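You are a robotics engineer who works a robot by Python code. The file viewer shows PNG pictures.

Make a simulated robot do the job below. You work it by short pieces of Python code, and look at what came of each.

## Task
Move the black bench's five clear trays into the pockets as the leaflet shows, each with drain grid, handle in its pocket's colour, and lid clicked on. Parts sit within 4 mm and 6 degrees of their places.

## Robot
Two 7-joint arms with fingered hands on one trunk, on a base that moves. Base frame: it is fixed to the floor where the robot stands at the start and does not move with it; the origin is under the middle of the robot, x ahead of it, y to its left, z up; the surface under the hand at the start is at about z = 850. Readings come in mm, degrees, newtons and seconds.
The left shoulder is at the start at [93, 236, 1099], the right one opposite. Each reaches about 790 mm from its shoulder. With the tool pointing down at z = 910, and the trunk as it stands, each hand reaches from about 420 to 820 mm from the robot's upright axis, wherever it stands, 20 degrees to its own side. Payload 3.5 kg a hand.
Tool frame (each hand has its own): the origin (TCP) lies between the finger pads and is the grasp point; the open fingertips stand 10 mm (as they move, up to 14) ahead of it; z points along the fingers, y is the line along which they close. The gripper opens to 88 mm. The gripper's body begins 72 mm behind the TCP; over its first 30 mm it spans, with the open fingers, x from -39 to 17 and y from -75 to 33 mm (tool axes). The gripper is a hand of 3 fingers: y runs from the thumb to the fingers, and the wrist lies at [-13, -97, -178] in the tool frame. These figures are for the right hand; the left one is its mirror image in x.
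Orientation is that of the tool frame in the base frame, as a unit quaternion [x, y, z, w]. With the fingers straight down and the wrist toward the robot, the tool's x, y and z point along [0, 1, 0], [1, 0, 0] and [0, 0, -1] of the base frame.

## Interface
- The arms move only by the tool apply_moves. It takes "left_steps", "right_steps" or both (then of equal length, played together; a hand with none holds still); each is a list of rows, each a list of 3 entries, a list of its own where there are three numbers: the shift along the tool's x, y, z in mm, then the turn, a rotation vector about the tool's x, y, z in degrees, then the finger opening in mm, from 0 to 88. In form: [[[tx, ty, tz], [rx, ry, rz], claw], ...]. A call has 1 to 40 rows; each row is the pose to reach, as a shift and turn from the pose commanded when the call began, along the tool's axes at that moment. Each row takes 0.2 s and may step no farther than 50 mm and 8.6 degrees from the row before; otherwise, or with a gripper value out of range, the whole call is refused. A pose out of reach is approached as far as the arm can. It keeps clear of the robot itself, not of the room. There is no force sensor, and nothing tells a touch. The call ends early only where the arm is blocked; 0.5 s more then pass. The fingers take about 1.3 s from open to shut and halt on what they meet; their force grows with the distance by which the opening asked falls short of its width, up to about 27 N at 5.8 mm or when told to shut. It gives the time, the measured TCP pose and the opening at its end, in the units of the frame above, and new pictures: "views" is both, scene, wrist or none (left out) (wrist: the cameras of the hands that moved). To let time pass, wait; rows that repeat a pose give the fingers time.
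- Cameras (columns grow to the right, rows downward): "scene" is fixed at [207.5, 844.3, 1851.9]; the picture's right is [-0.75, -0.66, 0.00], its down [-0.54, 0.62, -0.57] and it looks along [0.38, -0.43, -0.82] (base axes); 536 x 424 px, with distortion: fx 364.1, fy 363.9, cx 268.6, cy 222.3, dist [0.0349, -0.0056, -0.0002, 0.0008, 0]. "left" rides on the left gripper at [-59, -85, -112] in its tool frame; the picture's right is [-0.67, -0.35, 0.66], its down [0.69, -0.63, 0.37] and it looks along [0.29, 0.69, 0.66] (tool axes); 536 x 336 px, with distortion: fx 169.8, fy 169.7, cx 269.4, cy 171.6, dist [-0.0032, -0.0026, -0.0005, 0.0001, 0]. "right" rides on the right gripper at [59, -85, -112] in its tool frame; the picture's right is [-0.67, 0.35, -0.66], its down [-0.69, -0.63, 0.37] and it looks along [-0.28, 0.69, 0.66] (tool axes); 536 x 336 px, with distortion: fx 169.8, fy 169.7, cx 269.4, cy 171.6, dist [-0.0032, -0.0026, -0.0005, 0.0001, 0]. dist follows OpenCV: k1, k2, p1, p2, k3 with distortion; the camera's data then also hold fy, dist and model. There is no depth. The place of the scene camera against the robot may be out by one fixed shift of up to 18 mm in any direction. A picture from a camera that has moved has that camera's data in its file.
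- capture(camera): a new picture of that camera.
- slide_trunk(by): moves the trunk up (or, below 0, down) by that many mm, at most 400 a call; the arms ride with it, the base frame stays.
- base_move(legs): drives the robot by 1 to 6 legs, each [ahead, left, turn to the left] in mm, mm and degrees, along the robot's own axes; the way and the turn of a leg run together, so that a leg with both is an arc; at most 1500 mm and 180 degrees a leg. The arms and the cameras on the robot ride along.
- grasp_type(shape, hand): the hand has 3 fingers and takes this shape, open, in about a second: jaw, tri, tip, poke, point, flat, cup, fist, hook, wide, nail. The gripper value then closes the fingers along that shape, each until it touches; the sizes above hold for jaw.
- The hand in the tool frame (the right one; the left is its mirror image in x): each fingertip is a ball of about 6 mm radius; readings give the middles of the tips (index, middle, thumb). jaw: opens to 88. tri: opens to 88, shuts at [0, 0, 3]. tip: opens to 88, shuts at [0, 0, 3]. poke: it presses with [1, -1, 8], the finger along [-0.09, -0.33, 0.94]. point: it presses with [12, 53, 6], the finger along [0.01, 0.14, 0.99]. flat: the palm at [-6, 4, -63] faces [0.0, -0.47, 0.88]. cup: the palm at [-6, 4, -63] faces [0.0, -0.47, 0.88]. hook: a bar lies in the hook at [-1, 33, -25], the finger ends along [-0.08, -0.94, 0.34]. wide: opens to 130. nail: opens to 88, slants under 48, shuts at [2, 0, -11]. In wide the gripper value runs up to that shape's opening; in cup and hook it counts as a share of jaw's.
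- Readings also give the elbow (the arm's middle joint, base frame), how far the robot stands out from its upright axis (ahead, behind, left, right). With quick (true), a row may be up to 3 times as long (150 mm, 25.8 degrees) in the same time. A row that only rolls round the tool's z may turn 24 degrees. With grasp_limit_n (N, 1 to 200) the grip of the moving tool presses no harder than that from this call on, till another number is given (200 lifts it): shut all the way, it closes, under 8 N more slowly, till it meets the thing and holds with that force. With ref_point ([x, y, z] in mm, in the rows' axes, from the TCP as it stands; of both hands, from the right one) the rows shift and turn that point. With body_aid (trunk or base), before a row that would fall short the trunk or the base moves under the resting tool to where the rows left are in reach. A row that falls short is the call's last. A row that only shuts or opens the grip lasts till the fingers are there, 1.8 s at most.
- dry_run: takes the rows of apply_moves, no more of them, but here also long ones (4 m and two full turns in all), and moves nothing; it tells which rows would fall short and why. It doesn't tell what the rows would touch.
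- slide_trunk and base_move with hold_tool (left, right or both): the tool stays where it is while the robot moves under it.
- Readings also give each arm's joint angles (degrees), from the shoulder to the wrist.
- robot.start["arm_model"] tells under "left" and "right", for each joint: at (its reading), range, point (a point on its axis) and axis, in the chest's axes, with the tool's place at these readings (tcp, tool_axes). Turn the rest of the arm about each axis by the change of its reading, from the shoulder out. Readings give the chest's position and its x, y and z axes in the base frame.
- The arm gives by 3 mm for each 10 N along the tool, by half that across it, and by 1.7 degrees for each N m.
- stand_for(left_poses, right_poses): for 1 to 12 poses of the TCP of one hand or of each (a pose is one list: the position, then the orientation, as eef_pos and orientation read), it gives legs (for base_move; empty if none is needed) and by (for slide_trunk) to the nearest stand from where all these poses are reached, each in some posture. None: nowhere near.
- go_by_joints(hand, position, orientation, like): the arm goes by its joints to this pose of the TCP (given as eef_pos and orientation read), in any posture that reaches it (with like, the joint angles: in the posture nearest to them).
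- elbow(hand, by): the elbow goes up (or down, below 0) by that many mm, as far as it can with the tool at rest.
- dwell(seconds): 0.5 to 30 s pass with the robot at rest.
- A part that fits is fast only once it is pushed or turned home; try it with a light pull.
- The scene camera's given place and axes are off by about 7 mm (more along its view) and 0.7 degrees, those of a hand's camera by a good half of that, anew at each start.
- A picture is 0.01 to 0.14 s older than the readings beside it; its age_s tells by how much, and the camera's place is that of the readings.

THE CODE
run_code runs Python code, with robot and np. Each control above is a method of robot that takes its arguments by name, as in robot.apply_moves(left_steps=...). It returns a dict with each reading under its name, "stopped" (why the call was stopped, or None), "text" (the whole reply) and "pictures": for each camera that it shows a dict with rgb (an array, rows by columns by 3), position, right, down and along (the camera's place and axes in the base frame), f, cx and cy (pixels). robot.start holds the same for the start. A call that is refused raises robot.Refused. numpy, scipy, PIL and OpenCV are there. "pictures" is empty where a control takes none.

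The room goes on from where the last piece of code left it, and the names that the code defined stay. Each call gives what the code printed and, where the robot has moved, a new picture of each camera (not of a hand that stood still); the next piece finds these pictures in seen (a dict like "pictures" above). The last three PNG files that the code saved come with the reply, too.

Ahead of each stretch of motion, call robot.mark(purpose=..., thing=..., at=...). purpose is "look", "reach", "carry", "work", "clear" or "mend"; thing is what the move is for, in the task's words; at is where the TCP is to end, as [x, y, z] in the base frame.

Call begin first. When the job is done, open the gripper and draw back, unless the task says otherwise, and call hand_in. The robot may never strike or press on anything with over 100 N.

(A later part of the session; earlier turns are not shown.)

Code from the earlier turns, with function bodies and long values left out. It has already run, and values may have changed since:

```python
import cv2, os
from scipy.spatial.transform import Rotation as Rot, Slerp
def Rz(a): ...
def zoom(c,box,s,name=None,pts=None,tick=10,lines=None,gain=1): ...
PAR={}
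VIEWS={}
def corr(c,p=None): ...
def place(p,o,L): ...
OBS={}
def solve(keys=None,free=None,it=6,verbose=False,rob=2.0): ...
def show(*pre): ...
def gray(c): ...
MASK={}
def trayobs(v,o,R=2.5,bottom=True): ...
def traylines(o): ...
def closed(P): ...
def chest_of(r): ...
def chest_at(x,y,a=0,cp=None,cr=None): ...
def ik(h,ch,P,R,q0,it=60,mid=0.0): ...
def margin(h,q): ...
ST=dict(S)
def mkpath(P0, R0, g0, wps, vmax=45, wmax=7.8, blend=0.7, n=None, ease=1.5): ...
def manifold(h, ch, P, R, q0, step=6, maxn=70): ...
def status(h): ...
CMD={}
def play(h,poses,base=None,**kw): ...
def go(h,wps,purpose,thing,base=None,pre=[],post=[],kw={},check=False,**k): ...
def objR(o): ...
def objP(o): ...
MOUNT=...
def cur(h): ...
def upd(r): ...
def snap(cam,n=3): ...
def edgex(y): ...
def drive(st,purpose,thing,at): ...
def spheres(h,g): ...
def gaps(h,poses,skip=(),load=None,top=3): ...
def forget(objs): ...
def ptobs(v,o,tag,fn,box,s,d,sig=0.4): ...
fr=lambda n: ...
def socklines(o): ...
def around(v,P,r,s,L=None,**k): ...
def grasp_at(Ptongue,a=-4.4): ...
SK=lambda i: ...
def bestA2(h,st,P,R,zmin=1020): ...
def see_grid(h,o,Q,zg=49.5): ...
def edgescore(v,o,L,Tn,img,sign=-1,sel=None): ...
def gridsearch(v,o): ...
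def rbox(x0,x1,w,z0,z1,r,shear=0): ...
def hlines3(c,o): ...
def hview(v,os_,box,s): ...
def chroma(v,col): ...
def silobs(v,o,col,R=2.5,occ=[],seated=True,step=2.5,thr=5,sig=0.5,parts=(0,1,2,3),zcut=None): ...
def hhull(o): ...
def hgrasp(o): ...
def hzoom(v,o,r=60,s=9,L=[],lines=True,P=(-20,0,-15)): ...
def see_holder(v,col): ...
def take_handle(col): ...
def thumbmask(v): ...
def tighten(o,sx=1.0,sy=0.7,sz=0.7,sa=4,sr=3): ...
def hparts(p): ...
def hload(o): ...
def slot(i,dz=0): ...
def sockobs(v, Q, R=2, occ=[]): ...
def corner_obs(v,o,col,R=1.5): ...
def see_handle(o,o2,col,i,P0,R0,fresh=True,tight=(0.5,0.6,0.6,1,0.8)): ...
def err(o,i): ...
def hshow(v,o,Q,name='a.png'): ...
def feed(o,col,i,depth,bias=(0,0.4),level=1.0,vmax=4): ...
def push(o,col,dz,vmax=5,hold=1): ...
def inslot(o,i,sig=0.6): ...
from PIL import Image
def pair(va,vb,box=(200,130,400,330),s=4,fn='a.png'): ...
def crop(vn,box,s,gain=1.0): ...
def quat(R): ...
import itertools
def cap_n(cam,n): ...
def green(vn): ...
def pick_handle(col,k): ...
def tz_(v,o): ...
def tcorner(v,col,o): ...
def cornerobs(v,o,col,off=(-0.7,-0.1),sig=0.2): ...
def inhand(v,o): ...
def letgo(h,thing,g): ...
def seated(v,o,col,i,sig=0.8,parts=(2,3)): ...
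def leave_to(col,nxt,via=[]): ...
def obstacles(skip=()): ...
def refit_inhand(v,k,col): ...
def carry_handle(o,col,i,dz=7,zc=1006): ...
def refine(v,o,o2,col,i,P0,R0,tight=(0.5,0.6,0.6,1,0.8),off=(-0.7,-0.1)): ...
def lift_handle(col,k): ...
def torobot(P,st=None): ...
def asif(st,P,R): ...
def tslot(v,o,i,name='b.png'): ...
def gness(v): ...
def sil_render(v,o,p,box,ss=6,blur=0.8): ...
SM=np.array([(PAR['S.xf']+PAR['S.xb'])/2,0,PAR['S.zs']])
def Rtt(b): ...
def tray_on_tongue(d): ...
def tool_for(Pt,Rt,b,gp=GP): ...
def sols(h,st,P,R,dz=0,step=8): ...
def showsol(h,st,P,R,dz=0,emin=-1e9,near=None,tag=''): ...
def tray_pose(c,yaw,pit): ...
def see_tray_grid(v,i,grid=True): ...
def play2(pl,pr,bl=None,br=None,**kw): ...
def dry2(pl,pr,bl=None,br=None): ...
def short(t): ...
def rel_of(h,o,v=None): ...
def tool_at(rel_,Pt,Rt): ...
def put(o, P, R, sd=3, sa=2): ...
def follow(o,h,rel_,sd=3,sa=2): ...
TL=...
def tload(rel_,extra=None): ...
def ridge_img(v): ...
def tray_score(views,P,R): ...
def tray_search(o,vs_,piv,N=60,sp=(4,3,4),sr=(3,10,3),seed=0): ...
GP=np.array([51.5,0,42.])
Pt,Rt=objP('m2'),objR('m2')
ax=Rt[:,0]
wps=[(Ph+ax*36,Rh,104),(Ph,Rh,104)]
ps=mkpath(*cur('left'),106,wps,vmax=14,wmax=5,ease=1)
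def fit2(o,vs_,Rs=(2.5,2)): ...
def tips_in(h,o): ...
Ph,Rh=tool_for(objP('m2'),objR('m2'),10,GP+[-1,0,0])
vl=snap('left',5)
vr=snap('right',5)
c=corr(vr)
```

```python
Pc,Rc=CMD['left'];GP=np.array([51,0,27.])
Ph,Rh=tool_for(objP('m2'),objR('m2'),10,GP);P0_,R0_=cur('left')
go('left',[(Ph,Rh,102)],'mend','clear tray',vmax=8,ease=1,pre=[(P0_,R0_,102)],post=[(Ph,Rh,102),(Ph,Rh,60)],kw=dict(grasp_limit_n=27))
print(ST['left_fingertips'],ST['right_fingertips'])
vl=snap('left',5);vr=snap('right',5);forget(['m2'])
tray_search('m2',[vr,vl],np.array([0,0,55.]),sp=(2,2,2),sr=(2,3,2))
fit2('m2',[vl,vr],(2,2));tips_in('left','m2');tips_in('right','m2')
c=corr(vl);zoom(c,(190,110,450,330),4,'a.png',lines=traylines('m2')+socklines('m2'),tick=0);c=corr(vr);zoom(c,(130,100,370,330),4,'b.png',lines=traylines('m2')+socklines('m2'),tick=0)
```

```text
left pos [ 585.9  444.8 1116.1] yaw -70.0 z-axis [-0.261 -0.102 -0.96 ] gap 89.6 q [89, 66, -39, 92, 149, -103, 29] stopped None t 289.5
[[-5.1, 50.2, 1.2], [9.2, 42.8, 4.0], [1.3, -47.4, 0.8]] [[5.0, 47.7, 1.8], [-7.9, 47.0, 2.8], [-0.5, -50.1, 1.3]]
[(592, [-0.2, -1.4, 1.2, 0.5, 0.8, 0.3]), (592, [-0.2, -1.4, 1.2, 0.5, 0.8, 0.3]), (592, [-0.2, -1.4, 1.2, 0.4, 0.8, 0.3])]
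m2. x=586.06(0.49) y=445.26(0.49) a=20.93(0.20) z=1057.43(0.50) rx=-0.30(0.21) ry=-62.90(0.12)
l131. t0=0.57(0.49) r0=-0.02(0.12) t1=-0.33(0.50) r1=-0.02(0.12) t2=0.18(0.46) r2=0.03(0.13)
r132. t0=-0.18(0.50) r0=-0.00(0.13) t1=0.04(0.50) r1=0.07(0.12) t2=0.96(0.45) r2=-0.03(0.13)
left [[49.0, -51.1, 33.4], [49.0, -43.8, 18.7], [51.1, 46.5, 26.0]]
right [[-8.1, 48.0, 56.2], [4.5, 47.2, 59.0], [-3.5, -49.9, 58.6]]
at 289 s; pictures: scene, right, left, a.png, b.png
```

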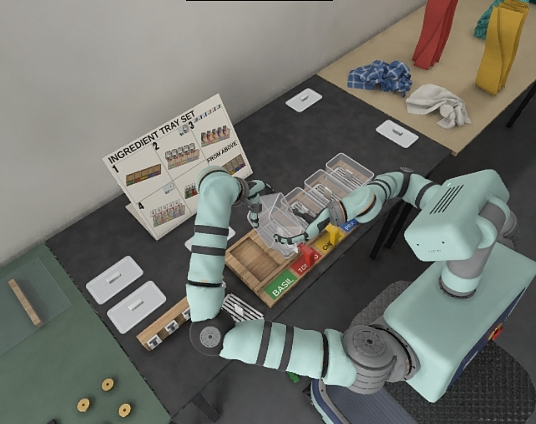

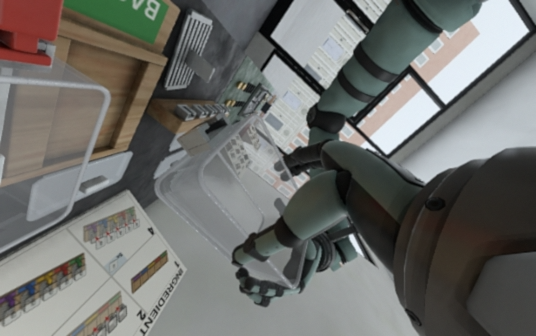

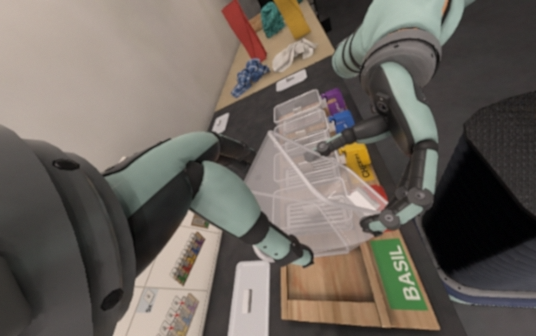

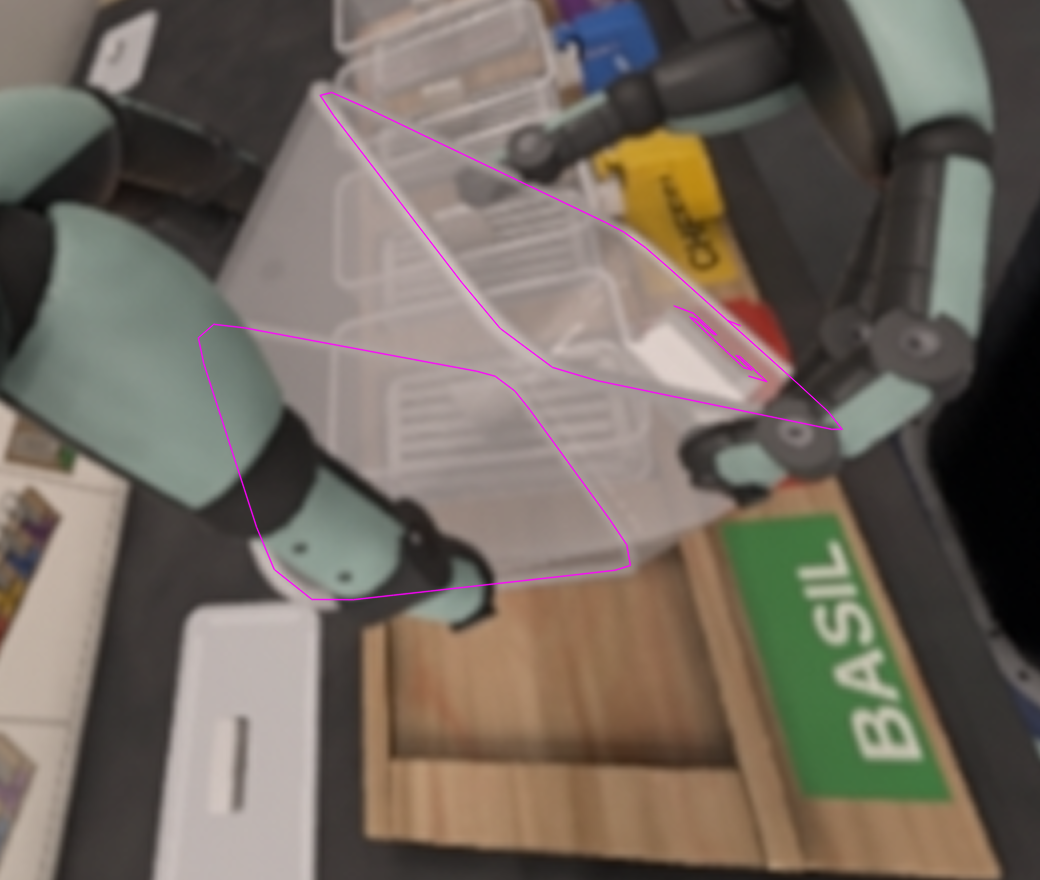

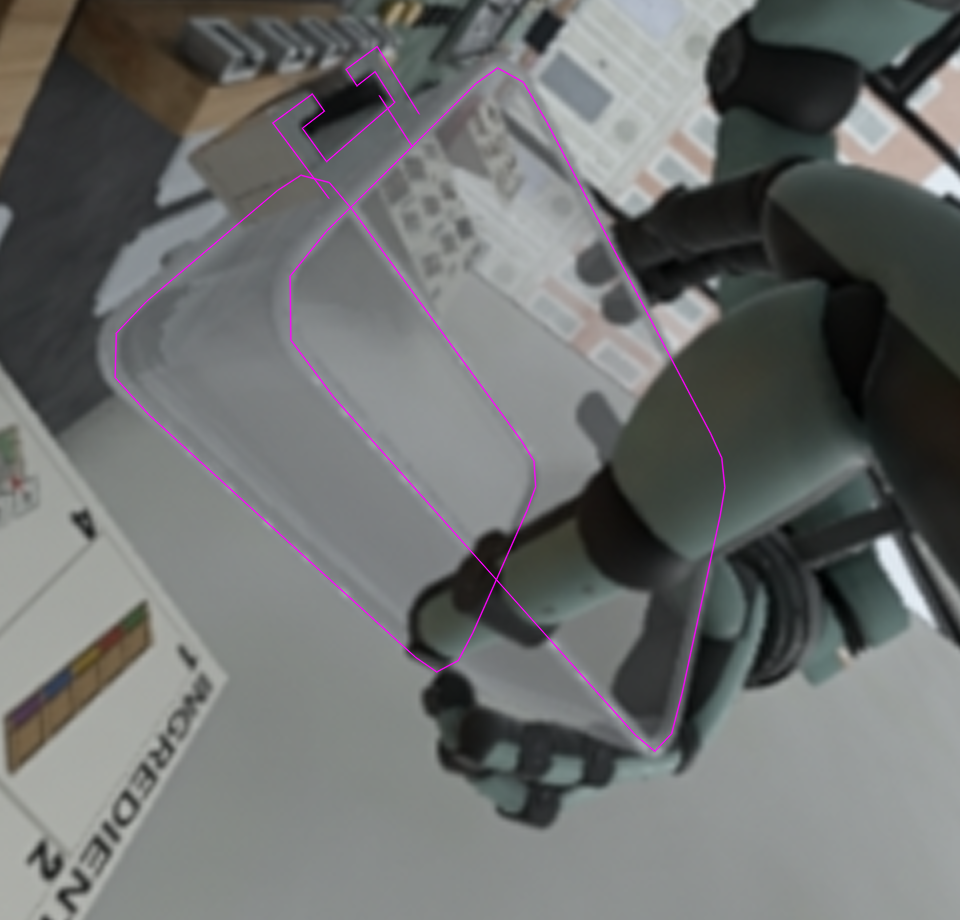

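```python
relL=rel_of('left','m2');print(relL[0].round(1),np.degrees(Rot.from_matrix(relL[1].T@Rtt(10).T).as_rotvec()).round(1))
def lpose(tcp,yaw,pit):
    Rt=Rz(yaw)@Rot.from_euler('y',-pit,degrees=True).as_matrix();return np.array(tcp,float),Rt@relL[1].T
Pl,Rl=cur('left');Pr,Rr=CMD['right']
pl=mkpath(Pl,Rl,60,[(*lpose(Pl+[4,2,2],20,84),60),(*lpose((545,560,1105),18,90),60),(*lpose((470,640,1085),15,90),60)],vmax=28,wmax=5.5,ease=2)
pr=mkpath(Pr,Rr,106,[(Pr-Rr[:,2]*50,Rr,106),(np.array([470,330,1215.]),Rr,106)],vmax=25,ease=1.5)
print(len(pl),len(pr),short(dry2(pl,pr,None,CMD['right'])),gaps('left',pl,(),tload(relL)))
for (P,R,g),(P2,R2,g2) in list(zip(pl,pr))[:8]:
    Pt,Rt=P+R@relL[0],R@relL[1];print((((P2+np.array([[5,59,0],[0,-59,0]])@R2.T)-Pt)@Rt).round().tolist())
def simarm(h,poses,dz=0,q0=None,every=1,mid=0.0):
    q=np.array(ST[h+'_joint angles'] if q0 is None else q0,float);ch=chest_of(ST);ch=(ch[0]+[0,0,dz],ch[1])
    for i,(P,R,g) in enumerate(poses):
        q,e,pts=ik(h,ch,P,R,q,mid=mid)
        if i%every==0 or i==len(poses)-1: print(i,P.round().astype(int).tolist(),'e%.0f'%e,q.round().astype(int).tolist(),'elbow',pts[3].round().astype(int).tolist(),'wrist',pts[5].round().astype(int).tolist())
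    return q
q=simarm('left',pl,every=3);simarm('right',pr,every=3)
pl2=mkpath(*pl[-1],[(*lpose((350,700,1020),5,90),60),(*lpose((320,720,700),-10,90),60)],vmax=35);simarm('left',pl2,q0=q,every=2)
```

```text
[17.9 -1.  55.7] [-0.7 -0.8 -0.3]
15 10 every row is in reach [('Q2', (np.float64(39.9), 4, 48)), ('F0f', (np.float64(48.0), 11, 50)), ('holder', (np.float64(48.4), 9, 50))]
[[-10.0, 60.0, 68.0], [-6.0, -58.0, 69.0]]
[[-13.0, 59.0, 95.0], [-9.0, -59.0, 96.0]]
[[-6.0, 57.0, 122.0], [-2.0, -61.0, 122.0]]
[[18.0, 46.0, 139.0], [23.0, -72.0, 138.0]]
[[46.0, 33.0, 152.0], [51.0, -85.0, 150.0]]
[[71.0, -0.0, 160.0], [76.0, -118.0, 158.0]]
[[95.0, -38.0, 167.0], [100.0, -156.0, 163.0]]
[[120.0, -76.0, 172.0], [125.0, -193.0, 167.0]]
0 [585, 444, 1116] e0 [90, 65, -39, 91, 148, -103, 29] elbow [447, 745, 1137] wrist [606, 556, 1284]
3 [588, 446, 1117] e0 [90, 67, -37, 99, 137, -101, 27] elbow [443, 750, 1143] wrist [570, 542, 1295]
6 [571, 493, 1113] e0 [83, 76, -31, 109, 135, -99, 22] elbow [408, 793, 1141] wrist [531, 581, 1291]
9 [541, 564, 1104] e0 [65, 93, -18, 116, 142, -92, 8] elbow [331, 848, 1151] wrist [492, 650, 1281]
12 [488, 621, 1090] e0 [65, 127, -37, 123, 163, -68, -31] elbow [193, 848, 1244] wrist [443, 708, 1267]
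14 [470, 640, 1085] e0 [82, 129, -53, 126, 163, -72, -32] elbow [171, 856, 1228] wrist [426, 728, 1263]
0 [527, 424, 1083] e0 [74, 29, -46, 127, 48, -60, -25] elbow [392, 18, 990] wrist [399, 272, 1125]
3 [485, 395, 1112] e0 [76, 34, -41, 137, 55, -68, -17] elbow [391, -3, 1011] wrist [357, 243, 1154]
6 [476, 358, 1170] e0 [83, 43, -33, 138, 70, -68, -16] elbow [386, -38, 1066] wrist [348, 207, 1212]
9 [470, 330, 1215] e0 [87, 51, -26, 137, 82, -67, -19] elbow [371, -63, 1104] wrist [342, 178, 1257]
0 [461, 645, 1080] e0 [87, 130, -59, 127, 163, -73, -33] elbow [162, 858, 1222] wrist [418, 733, 1258]
2 [405, 672, 1050] e2 [109, 141, -82, 135, 163, -83, -37] elbow [106, 862, 1172] wrist [370, 764, 1227]
4 [353, 699, 1018] e37 [119, 146, -93, 138, 163, -96, -42] elbow [90, 863, 1138] wrist [354, 768, 1200]
6 [344, 704, 951] e39 [86, 146, -94, 141, 163, -70, -81] elbow [84, 839, 1217] wrist [347, 782, 1116]
8 [337, 709, 883] e0 [76, 145, -104, 140, 157, -53, -102] elbow [93, 834, 1234] wrist [320, 805, 1060]
10 [331, 713, 814] e0 [79, 134, -120, 135, 151, -42, -115] elbow [138, 859, 1209] wrist [319, 810, 992]
12 [324, 717, 746] e0 [88, 120, -142, 126, 158, -31, -136] elbow [198, 875, 1177] wrist [318, 815, 923]
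14 [320, 720, 700] e68 [21, 108, -80, 121, 163, -26, -160] elbow [248, 878, 1150] wrist [320, 819, 878]
at 289 s; pictures: scene
```

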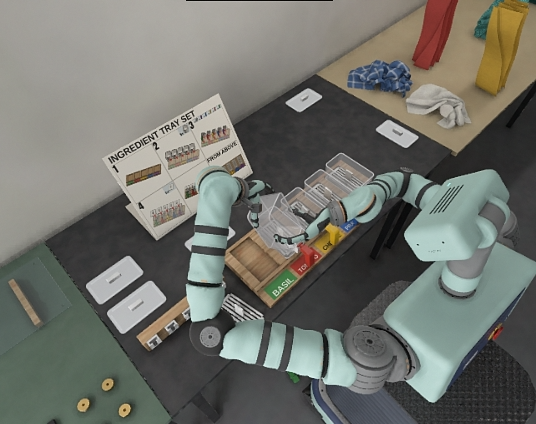

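```python
SF=np.array([67,365,-10.])
def bodygap(pts,rad,st,ztop=675):
    q=torobot(pts,st);ax,ay=np.abs(q[:,0]),np.abs(q[:,1])
    dcol=np.maximum.reduce([ax-205,ay-155,(ax+ay-315)/1.414]);dcol=np.hypot(np.maximum(dcol,0),np.maximum(q[:,2]-ztop,0))
    db=np.hypot(np.hypot(np.maximum(ax-140,0),np.maximum(ay-115,0))-80,0).clip(0);db=np.hypot(db,np.maximum(q[:,2]-220,0))
    return (np.minimum(dcol,db)-rad).min()
def armgap(h,pts,P,R,st):
    S=spheres(h,60);A=np.vstack([np.linspace(pts[3],pts[5],6),P+S[:,:3]@R.T]);return bodygap(A,np.r_[np.full(6,50.),S[:,3]],st)
TGT=place(PAR,'X',[0,0,-22]);m_,Rm=MOUNT['right'];res=[]
chF=chest_at(*SF);chF=(chF[0]+[0,0,-175],chF[1])
for u,v_ in ((70,170),(90,110),(90,240)):
  dc=np.array([(u-269.4)/169.8,(v_-171.6)/169.7,1]);dt=Rm@dc;dt/=np.linalg.norm(dt)
  for cx,cy,cz in itertools.product((300,340,380),(130,190,250),(280,340)):
    C=np.array([cx,cy,cz],float);dw=(TGT-C)/np.linalg.norm(TGT-C)
    R0=Rot.align_vectors([dw],[dt])[0].as_matrix()
    for roll in range(0,360,30):
        R=Rot.from_rotvec(dw*np.radians(roll)).as_matrix()@R0;P=C-R@m_;Wp=P+R@[-13,-97,-178]
        sh=chF[0]+chF[1]@[55,-235,16]
        if np.linalg.norm(Wp-sh)>578: continue
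        if bodygap(Wp[None],55,SF)<15: continue
        Rc=R@Rm;f=lambda X:(lambda y:y[:2]/y[2]*169.8)(Rc.T@(X-C));s=np.linalg.norm(f(TGT+[0,0,1])-f(TGT));sx=np.linalg.norm(f(TGT+[1,0,0])-f(TGT))
        res.append((s,sx,(u,v_),C,roll,P,R))
res.sort(key=lambda r:-min(r[0],r[1]*1.2));print(len(res));cand=[]
for s,sx,uv,C,roll,P,R in res[:40]:
    S=[]
    for q0 in ([20,20,-50,40,100,-50,-60],[20,20,-50,40,0,-60,0],[20,20,-50,40,120,-50,90]):
        S+=[(min(margin('right',q),30)+min(armgap('right',pts,P,R,SF),30),q,pts) for q,pts in manifold('right',chF,P,R,q0,step=15,maxn=10) if q[5]<0 and q[3]>0 and margin('right',q)>5]
    if S:
        sc,q,pts=max(S,key=lambda s_:s_[0]);g=armgap('right',pts,P,R,SF)
        if g>12: cand.append((P,R,q));print(len(cand)-1,'%.2f %.2f'%(s,sx),uv,C,roll,'z',R[:,2].round(2),'y',R[:,1].round(2),q.round().astype(int).tolist(),'gap %.0f'%g)
```

```text
144
0 0.70 0.61 (70, 170) [300. 190. 340.] 90 z [ 0.54  0.64 -0.55] y [-0.54  0.76  0.37] [51, 22, -118, 62, -122, -55, 145] gap 22
1 0.70 0.63 (70, 170) [340. 190. 340.] 90 z [ 0.44  0.71 -0.54] y [-0.67  0.67  0.34] [18, 7, -28, 53, 121, -84, -151] gap 29
2 0.69 0.69 (70, 170) [300. 250. 340.] 90 z [ 0.56  0.53 -0.64] y [-0.42  0.84  0.34] [48, 16, -110, 59, -124, -40, 142] gap 16
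3 0.69 0.65 (70, 170) [380. 190. 340.] 90 z [ 0.33  0.78 -0.53] y [-0.78  0.54  0.3 ] [27, 4, -27, 40, 122, -94, -153] gap 28
4 0.69 0.69 (70, 170) [340. 250. 340.] 90 z [ 0.46  0.61 -0.64] y [-0.58  0.75  0.31] [58, 6, -130, 49, -113, -52, 153] gap 44
5 0.67 0.58 (70, 170) [340. 130. 340.] 90 z [ 0.42  0.78 -0.46] y [-0.72  0.6   0.35] [15, 3, -5, 52, 118, -112, -145] gap 39
6 0.67 0.70 (70, 170) [340. 190. 340.] 120 z [ 0.45  0.58 -0.68] y [-0.22  0.81  0.54] [23, 7, -29, 43, 132, -71, -140] gap 32
7 0.67 0.60 (70, 170) [380. 130. 340.] 90 z [ 0.33  0.84 -0.44] y [-0.82  0.49  0.32] [25, 2, 0, 40, 115, -121, -148] gap 31
8 0.67 0.63 (90, 240) [380. 190. 340.] 330 z [-0.12  0.72 -0.68] y [ 0.32 -0.62 -0.72] [41, 16, -109, 40, 68, -13, 125] gap 54
9 0.67 0.62 (70, 170) [340. 130. 340.] 300 z [-0.3   0.78 -0.55] y [ 0.33 -0.46 -0.83] [36, 25, -101, 41, 128, -20, 51] gap 16
10 0.67 0.60 (90, 240) [300. 190. 340.] 120 z [ 0.28  0.69 -0.67] y [-0.42  0.71  0.56] [19, 10, -36, 50, 132, -80, -136] gap 28
11 0.68 0.56 (70, 170) [300. 130. 340.] 90 z [ 0.51  0.72 -0.46] y [-0.62  0.69  0.39] [7, 4, -6, 60, 120, -105, -145] gap 22
12 0.66 0.62 (70, 170) [340. 130. 340.] 120 z [ 0.44  0.66 -0.61] y [-0.3   0.75  0.59] [22, 7, -12, 40, 131, -93, -135] gap 51
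13 0.66 0.73 (70, 170) [300. 190. 340.] 120 z [ 0.51  0.51 -0.69] y [-0.07  0.83  0.56] [14, 9, -28, 54, 132, -62, -141] gap 27
14 0.66 0.67 (90, 240) [300. 250. 340.] 120 z [ 0.3   0.6  -0.74] y [-0.29  0.8   0.52] [26, 8, -55, 46, 142, -56, -142] gap 17
15 0.66 0.76 (70, 170) [380. 250. 340.] 300 z [-0.39  0.63 -0.67] y [ 0.31 -0.6  -0.74] [45, 11, -110, 40, 89, -31, 109] gap 22
16 0.66 0.62 (90, 240) [340. 190. 340.] 120 z [ 0.19  0.72 -0.67] y [-0.59  0.63  0.51] [28, 6, -38, 39, 131, -89, -138] gap 37
17 0.66 0.63 (70, 170) [300. 130. 340.] 300 z [-0.21  0.82 -0.53] y [ 0.23 -0.48 -0.84] [35, 29, -109, 51, 127, -9, 60] gap 12
18 0.66 0.62 (90, 110) [380. 190. 340.] 90 z [ 0.57  0.65 -0.51] y [-0.63  0.74  0.24] [56, 15, -122, 48, -121, -61, 151] gap 85
19 0.66 0.63 (90, 110) [340. 190. 340.] 90 z [ 0.65  0.56 -0.52] y [-0.51  0.82  0.25] [49, 22, -110, 59, -127, -49, 140] gap 57
20 0.66 0.63 (70, 170) [300. 130. 340.] 120 z [ 0.51  0.6  -0.62] y [-0.17  0.77  0.61] [13, 9, -13, 51, 132, -86, -135] gap 60
21 0.66 0.64 (90, 110) [300. 190. 340.] 90 z [ 0.72  0.47 -0.51] y [-0.39  0.88  0.27] [42, 27, -103, 67, -123, -44, 128] gap 26
22 0.65 0.82 (70, 170) [340. 250. 340.] 120 z [ 0.44  0.46 -0.77] y [-0.11  0.88  0.47] [28, 5, -48, 40, 142, -48, -147] gap 21
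23 0.65 0.85 (70, 170) [300. 250. 340.] 120 z [ 0.51  0.39 -0.77] y [0.07 0.87 0.49] [51, 13, -119, 53, -90, -50, 154] gap 16
24 0.65 0.59 (90, 240) [340. 130. 340.] 330 z [-0.03  0.8  -0.6 ] y [ 0.18 -0.59 -0.79] [39, 25, -112, 48, 61, -4, 136] gap 25
25 0.65 0.54 (90, 240) [300. 130. 340.] 120 z [ 0.27  0.76 -0.6 ] y [-0.5   0.64  0.58] [17, 12, -25, 49, 134, -100, -133] gap 29
26 0.65 0.56 (90, 110) [380. 130. 340.] 90 z [ 0.56  0.71 -0.42] y [-0.66  0.69  0.28] [21, 1, 0, 46, 115, -104, -154] gap 30
27 0.64 0.56 (90, 110) [340. 130. 340.] 90 z [ 0.64  0.64 -0.43] y [-0.56  0.77  0.3 ] [52, 27, -119, 58, -118, -67, 144] gap 65
28 0.64 0.72 (90, 110) [340. 250. 340.] 90 z [ 0.65  0.45 -0.61] y [-0.43  0.88  0.19] [48, 14, -105, 55, -127, -33, 135] gap 37
29 0.64 0.70 (90, 110) [380. 250. 340.] 90 z [ 0.57  0.56 -0.61] y [-0.58  0.8   0.19] [56, 6, -120, 43, -125, -46, 152] gap 57
30 0.64 0.60 (90, 110) [300. 190. 340.] 240 z [-0.37  0.47 -0.8 ] y [ 0.86 -0.17 -0.49] [37, 21, -106, 42, 2, -4, 132] gap 17
31 0.64 0.56 (90, 110) [300. 130. 340.] 90 z [ 0.7   0.56 -0.44] y [-0.46  0.83  0.31] [45, 33, -110, 66, -122, -60, 137] gap 39
32 0.64 0.57 (90, 240) [340. 130. 340.] 120 z [ 0.18  0.78 -0.6 ] y [-0.64  0.55  0.53] [26, 10, -26, 39, 133, -107, -135] gap 40
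at 289 s; pictures: none, as the robot has not moved
```

```python
Pl,Rl=cur('left');Pr,Rr=CMD['right']
robot.mark(purpose='mend',thing='clear tray',at=[float(x) for x in (Pr-Rr[:,2]*55).round(1)])
play('right',[(Pr,Rr,106)],CMD['right']);print(ST['right_fingertips'])
pl=mkpath(Pl,Rl,60,[(*lpose(Pl+[-8,22,-4],15,90),60)],vmax=28,wmax=5,ease=1.5)
pr=mkpath(Pr,Rr,106,[(Pr-Rr[:,2]*40,Rr,106),(Pr-Rr[:,2]*40+[10,-70,0],Rr,106)],vmax=25,ease=1.5,n=len(pl))
t=short(dry2(pl,pr,(Pl,Rl),CMD['right']));assert 'every row' in t,t
play2(pl,pr,(Pl,Rl),CMD['right']);print(ST['left_fingertips'],ST['left_elbow'],ST['right_elbow'])
vl=snap('left',5);vr=snap('right',5);follow('m3','left',relL)
tray_search('m3',[vl,vr],np.array([50,0,27.]),sp=(2,1.5,1.5),sr=(1.5,3,1.5))
fit2('m3',[vl,vr],(2,2));tips_in('left','m3');r_=rel_of('left','m3');print(r_[0].round(1),np.degrees(Rot.from_matrix(r_[1].T@Rtt(10).T).as_rotvec()).round(1))
c=corr(vl);zoom(c,(190,110,450,330),4,'a.png',lines=traylines('m3')+socklines('m3'),tick=0);c=corr(vr);zoom(c,(100,50,370,330),4,'b.png',lines=traylines('m3')+socklines('m3'),tick=0)
```

```text
[[5.2, 57.2, -0.9], [-8.8, 59.9, -1.9], [0.2, -59.0, -2.9]]
left pos [ 577.7  467.  1111.6] yaw -75.7 z-axis [ 0.179  0.045 -0.983] gap 80.2 q [85, 72, -32, 110, 132, -99, 21] stopped None t 293.1
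right pos [ 506.7  342.4 1088.5] yaw 110.5 z-axis [ 0.922  0.345 -0.175] gap 101.0 q [68, 46, -38, 138, 58, -56, -28] stopped None t 293.1
[[-5.1, 50.2, 1.2], [8.6, 45.2, 4.0], [0.6, -44.9, 1.7]] [425.8, 775.3, 1138.6] [349.4, -62.8, 1000.5]
[(463, [1.1, 4.9, 1.2, -0.1, -2.4, 2.9]), (459, [1.6, 5.4, 1.4, -0.2, -2.5, 3.3]), (448, [-1.4, -4.3, -0.6, -0.3, -2.1, -2.3])]
m3. x=603.96(0.55) y=475.59(0.59) a=16.84(0.36) z=1061.50(0.62) rx=-3.04(0.53) ry=-92.34(0.15)
l133. t0=0.36(0.53) r0=0.07(0.13) t1=0.07(0.54) r1=0.16(0.13) t2=-0.18(0.51) r2=-0.01(0.14)
r134. t0=0.07(0.55) r0=0.20(0.11) t1=0.33(0.54) r1=0.09(0.12) t2=0.31(0.52) r2=-0.16(0.14)
left [[46.9, -52.9, 32.4], [46.3, -48.1, 18.4], [50.4, 42.0, 25.8]]
[19.4 -1.5 53.9] [-0.5  1.7 -1.9]
at 293 s; pictures: scene, right, left, a.png, b.png
```

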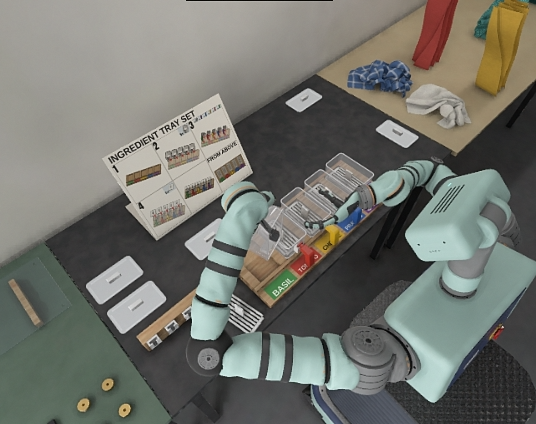

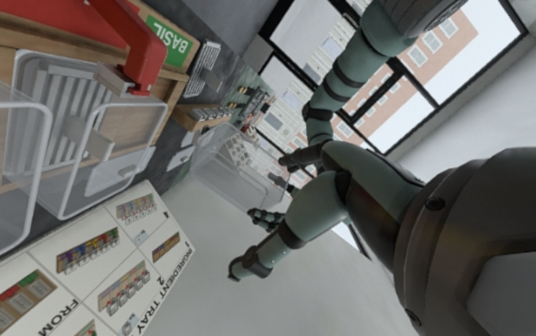

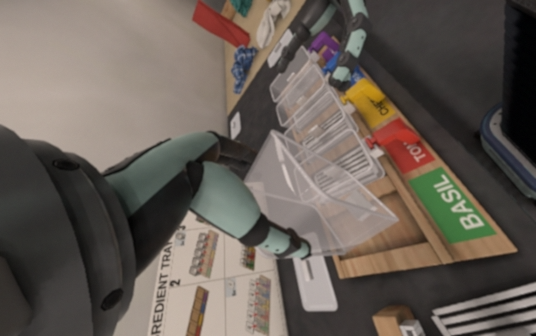

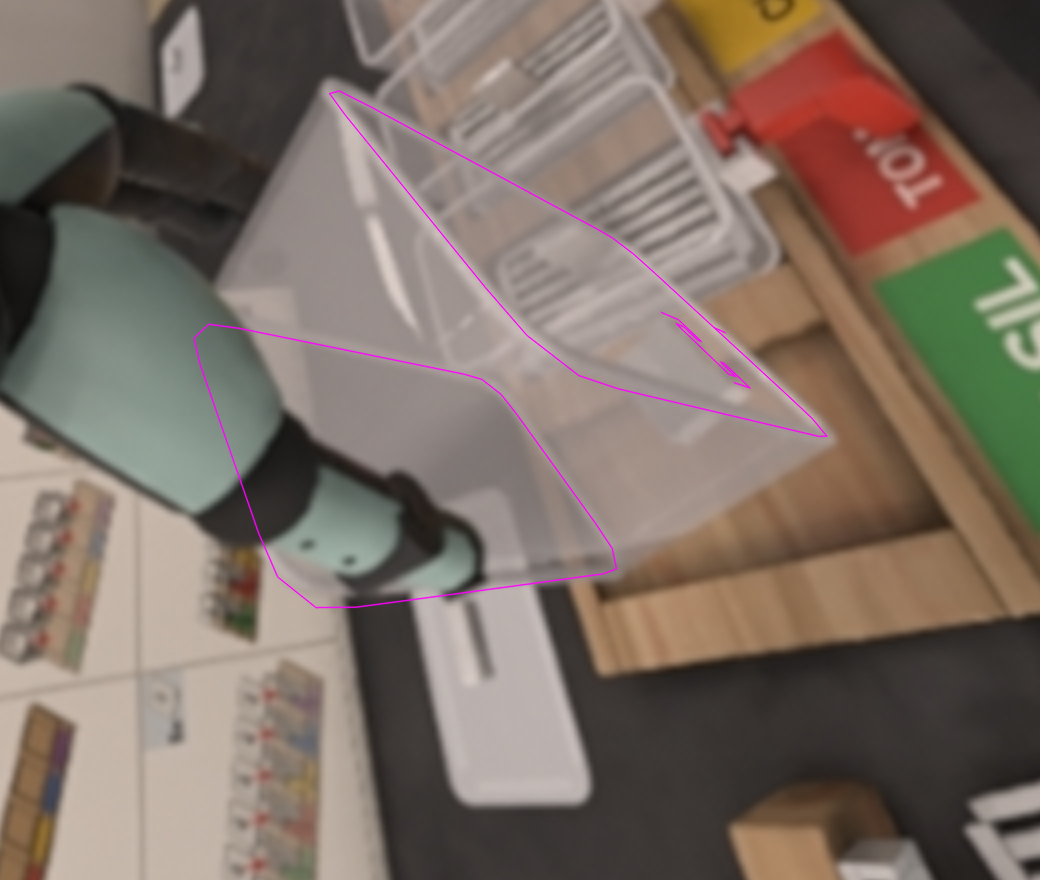

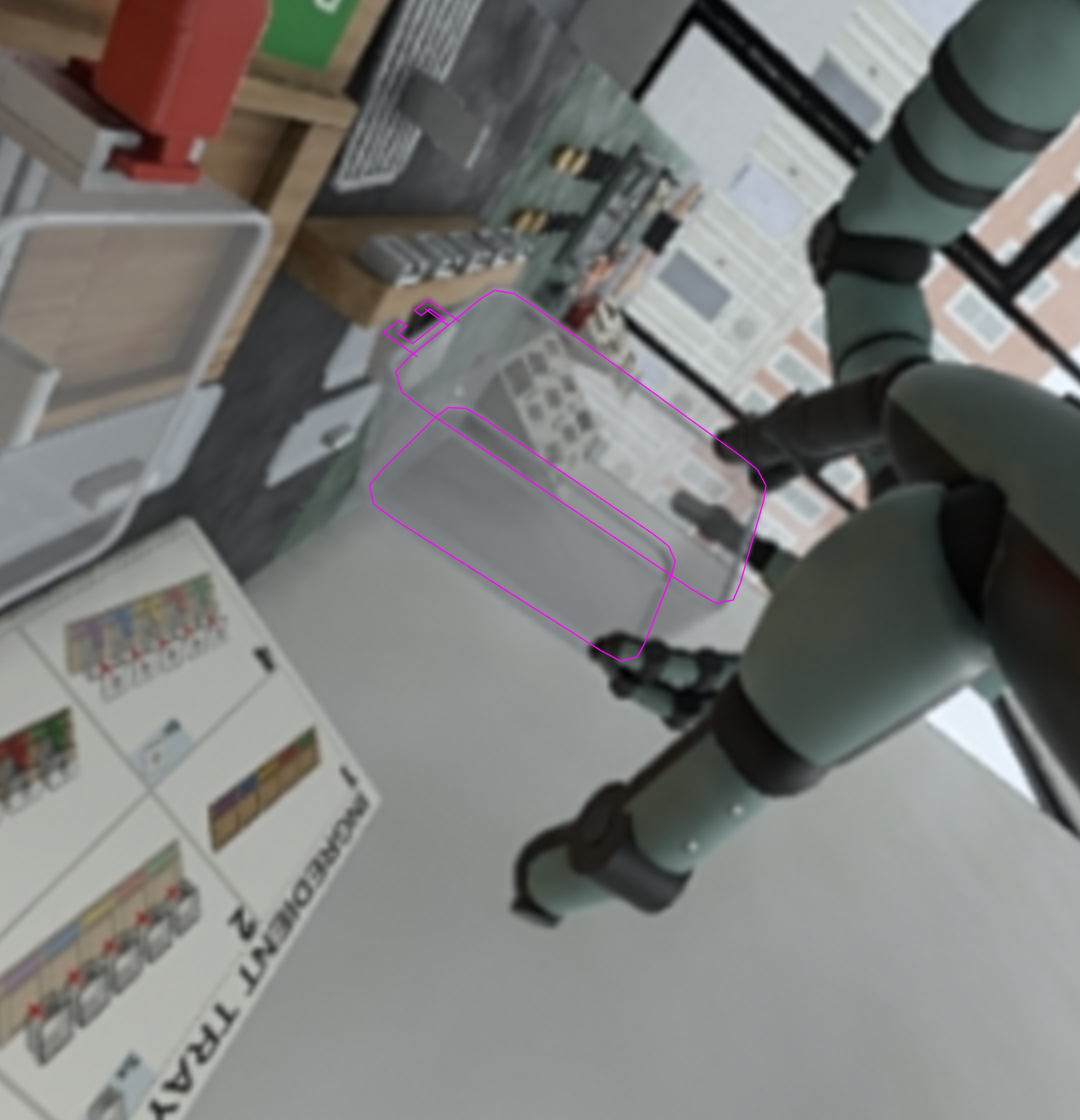

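```python
va=vl
upd(robot.dwell(seconds=5));vb=snap('left',5);print(ST['left_fingertips'])
def diffpic(va,vb,box,s=5,fn='a.png'):
    a,b=[gray(VIEWS[q])[box[1]:box[3],box[0]:box[2]] for q in (va,vb)];b=b*a.mean()/b.mean()
    d=np.clip(128+(b-a)*6,0,255).astype(np.uint8);Image.fromarray(d).resize((d.shape[1]*s,d.shape[0]*s),Image.BICUBIC).save(fn)
diffpic(va,vb,(190,110,450,300),4);pair('l131',vb,(220,120,420,290),4,'b.png')
```

```text
[[-4.1, 50.3, 0.9], [8.6, 45.2, 4.0], [0.6, -44.9, 1.7]]
at 298 s; pictures: scene, a.png, b.png
```

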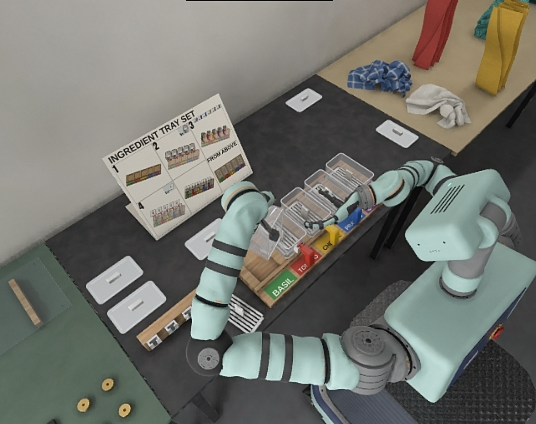

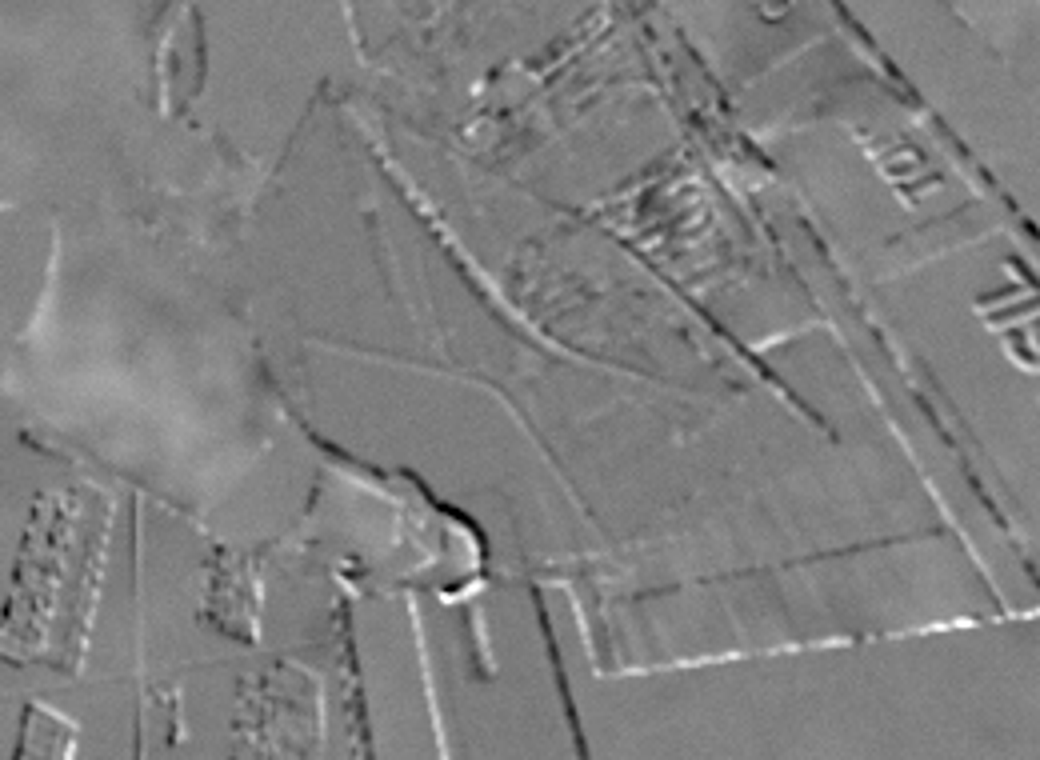

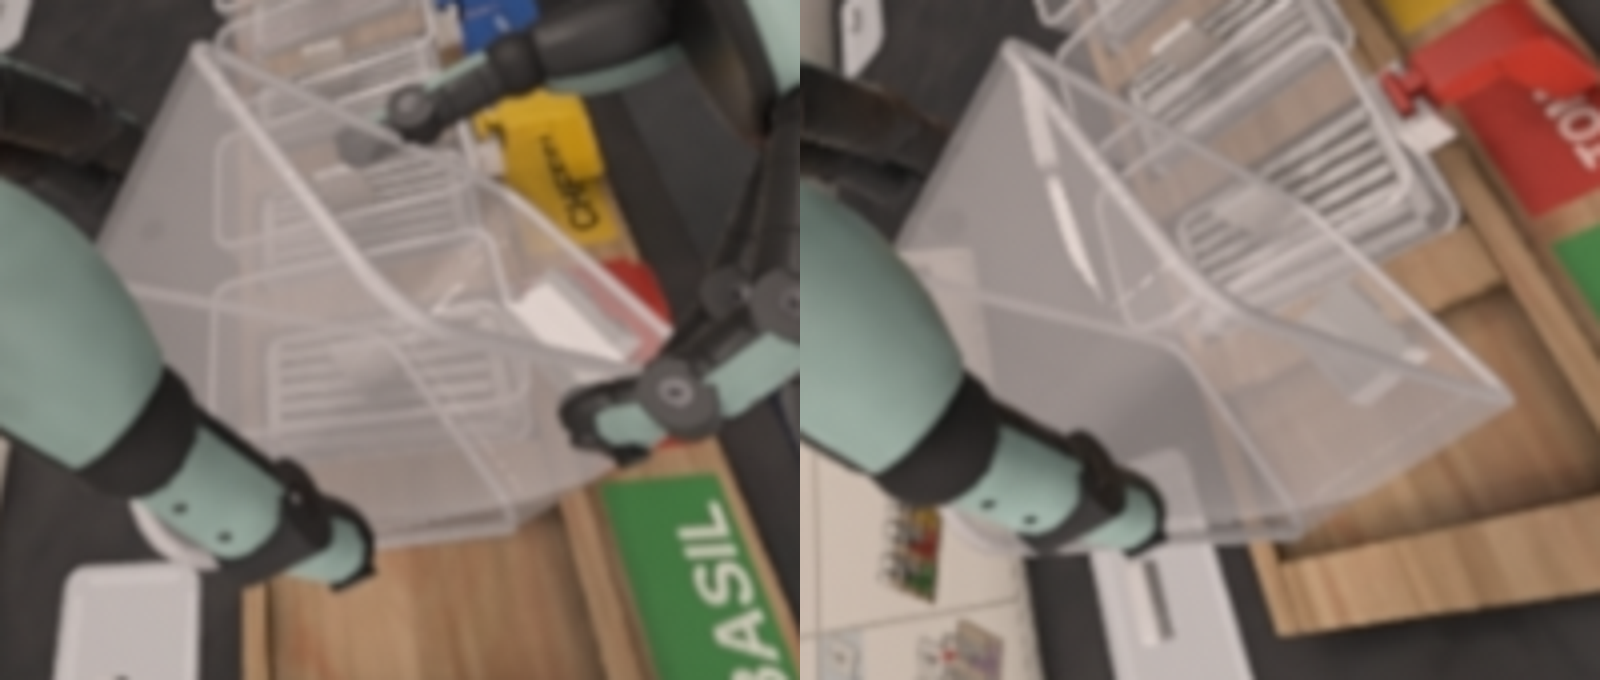

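```python
relL=(np.array([18.5,-1.2,56.5]),relL[1])
SB=np.array([-215,405,-10.])
P,R=cur('left');drive(SB,'mend','green handle',P+[-285,30,0])
print(ST['left_fingertips'],ST['stands out'])
P,R=cur('left');q=P+(relL[0]+TL@relL[1].T)@R.T;print('tray x max',q[:,0].max().round(),'edge',edgex(P[1]))
assert q[:,0].max()<edgex(P[1])-45
robot.mark(purpose='mend',thing='green handle',at=[float(x) for x in (P+[0,0,-175]).round(1)])
r=upd(robot.slide_trunk(by=-175));status('left');status('right');print(ST['chest position'],ST['chest axes'],ST['trunk travel left (down, up)'],ST['left_elbow'],ST['right_elbow'],ST['left_fingertips'])
vl=snap('left',5);vr=snap('right',5);pair(vb,vl,(220,120,420,290),4,'b.png')
```

```text
leg [-286.   -0.] -> [-210.3, 406.5, -10.2] stopped None clear 416
left pos [ 299.7  493.3 1111.3] yaw -77.7 z-axis [ 0.182  0.038 -0.983] gap 80.6 q [85, 72, -32, 110, 132, -99, 21] stopped None t 300.6
right pos [ 224.9  371.2 1088.2] yaw 108.6 z-axis [ 0.933  0.315 -0.174] gap 101.0 q [68, 46, -38, 138, 58, -55, -28] stopped None t 300.6
[[-5.6, 49.9, 1.2], [8.6, 45.2, 4.0], [0.6, -44.9, 1.7]] [527.0, 253.0, 534.0, 454.0]
tray x max 337.0 edge 433.9841
left pos [298.  494.3 937.1] yaw -77.6 z-axis [ 0.182  0.036 -0.983] gap 80.0 q [114, 89, -32, 121, 146, -100, 31] stopped None t 303.3
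right pos [273.1 362.1 811.4] yaw 107.7 z-axis [ 0.883  0.316 -0.347] gap 101.0 q [73, 40, -31, 145, 62, -71, -23] stopped None t 303.3
[-87.7, 385.0, 884.1] [[0.8435, -0.1497, -0.5158], [0.1744, 0.9847, -0.0006], [0.508, -0.0894, 0.8567]] [0.0, 455.0] [202.4, 820.6, 957.6] [127.0, -11.6, 705.0] [[-5.0, 50.0, 1.9], [8.6, 45.2, 4.0], [0.8, -45.8, 1.8]]
at 303 s; pictures: scene, right, left, b.png
```

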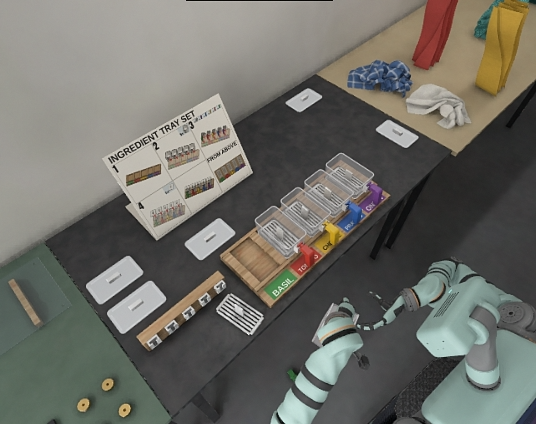

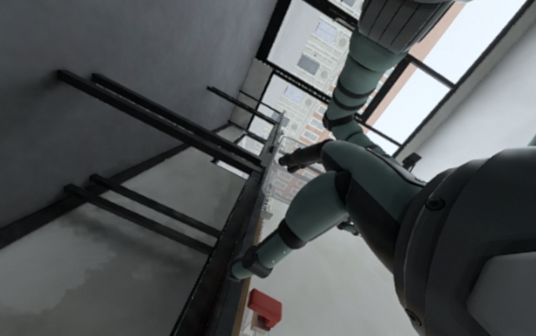

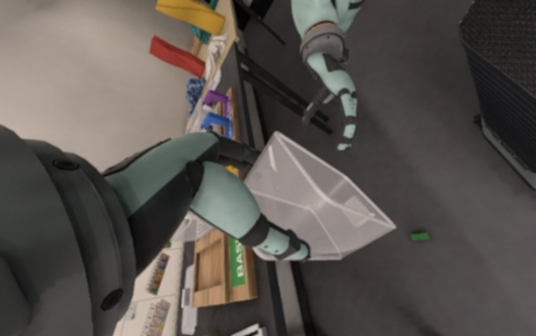

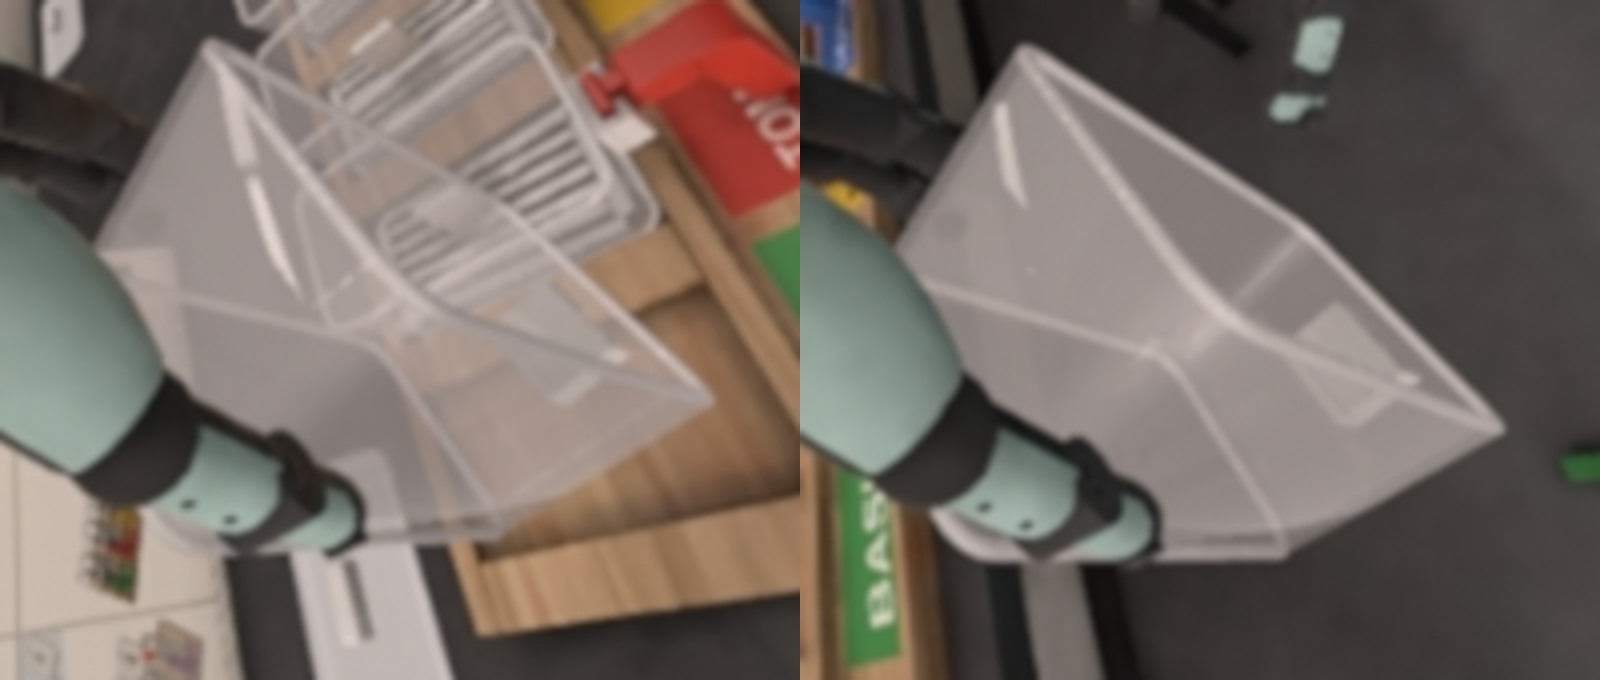

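```python
def sockback(p):
    return np.array([[p['S.xw'],sy*p['S.wo']/2,z] for sy,z in ((1,p['S.zs']),(-1,p['S.zs']),(-1,36),(1,36))])
def leftmask(v):
    m=np.zeros((336,536),np.uint8)
    cv2.fillPoly(m,[np.int32([(0,120),(215,128),(256,150),(250,175),(244,182),(263,213),(285,226),(298,228),(311,243),(311,262),(300,264),(280,261),(245,240),(190,215),(130,300),(0,336)])],1);MASK[v]=m>0
leftmask(vl);follow('m4','left',relL)
tray_search('m4',[vl],np.array([50,0,27.]),sp=(2.5,1.5,1.5),sr=(2,3,2))
fit2('m4',[vl],(2,2));tips_in('left','m4')
def relinfo(o,h='left'):
    r_=rel_of(h,o);print('rel',r_[0].round(1),np.degrees(Rot.from_matrix(r_[1].T@Rtt(10).T).as_rotvec()).round(1),'slot',(r_[0]+r_[1]@SM).round(1));return r_
relL=relinfo('m4')
c=corr(vl);zoom(c,(230,115,410,280),7,'a.png',lines=traylines('m4')+socklines('m4')+[closed(place(PAR,'m4',sockback(PAR)))],tick=0)
print(torobot(ST['chest position']))
```

```text
[(600, [-1.9, -1.5, -0.4, -1.2, -5.2, -1.5]), (600, [-2.0, -1.8, -0.6, -1.2, -5.2, -1.1]), (600, [-0.7, -1.3, -0.0, -1.2, -5.1, -1.9])]
m4. x=329.06(0.67) y=501.75(0.68) a=10.91(0.32) z=888.68(0.73) rx=1.94(0.41) ry=-95.07(0.16)
l136. t0=0.13(0.59) r0=0.04(0.14) t1=0.42(0.58) r1=-0.01(0.14) t2=0.38(0.57) r2=0.00(0.15)
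left [[50.8, -50.0, 32.7], [49.9, -45.1, 19.0], [49.1, 45.9, 27.8]]
rel [23.1 -0.9 54.4] [0.5 4.4 1.4] slot [-45.9  -3.5 129.3]
[1.24371284e+02 5.32675118e-01 8.84100000e+02]
at 303 s; pictures: a.png
```

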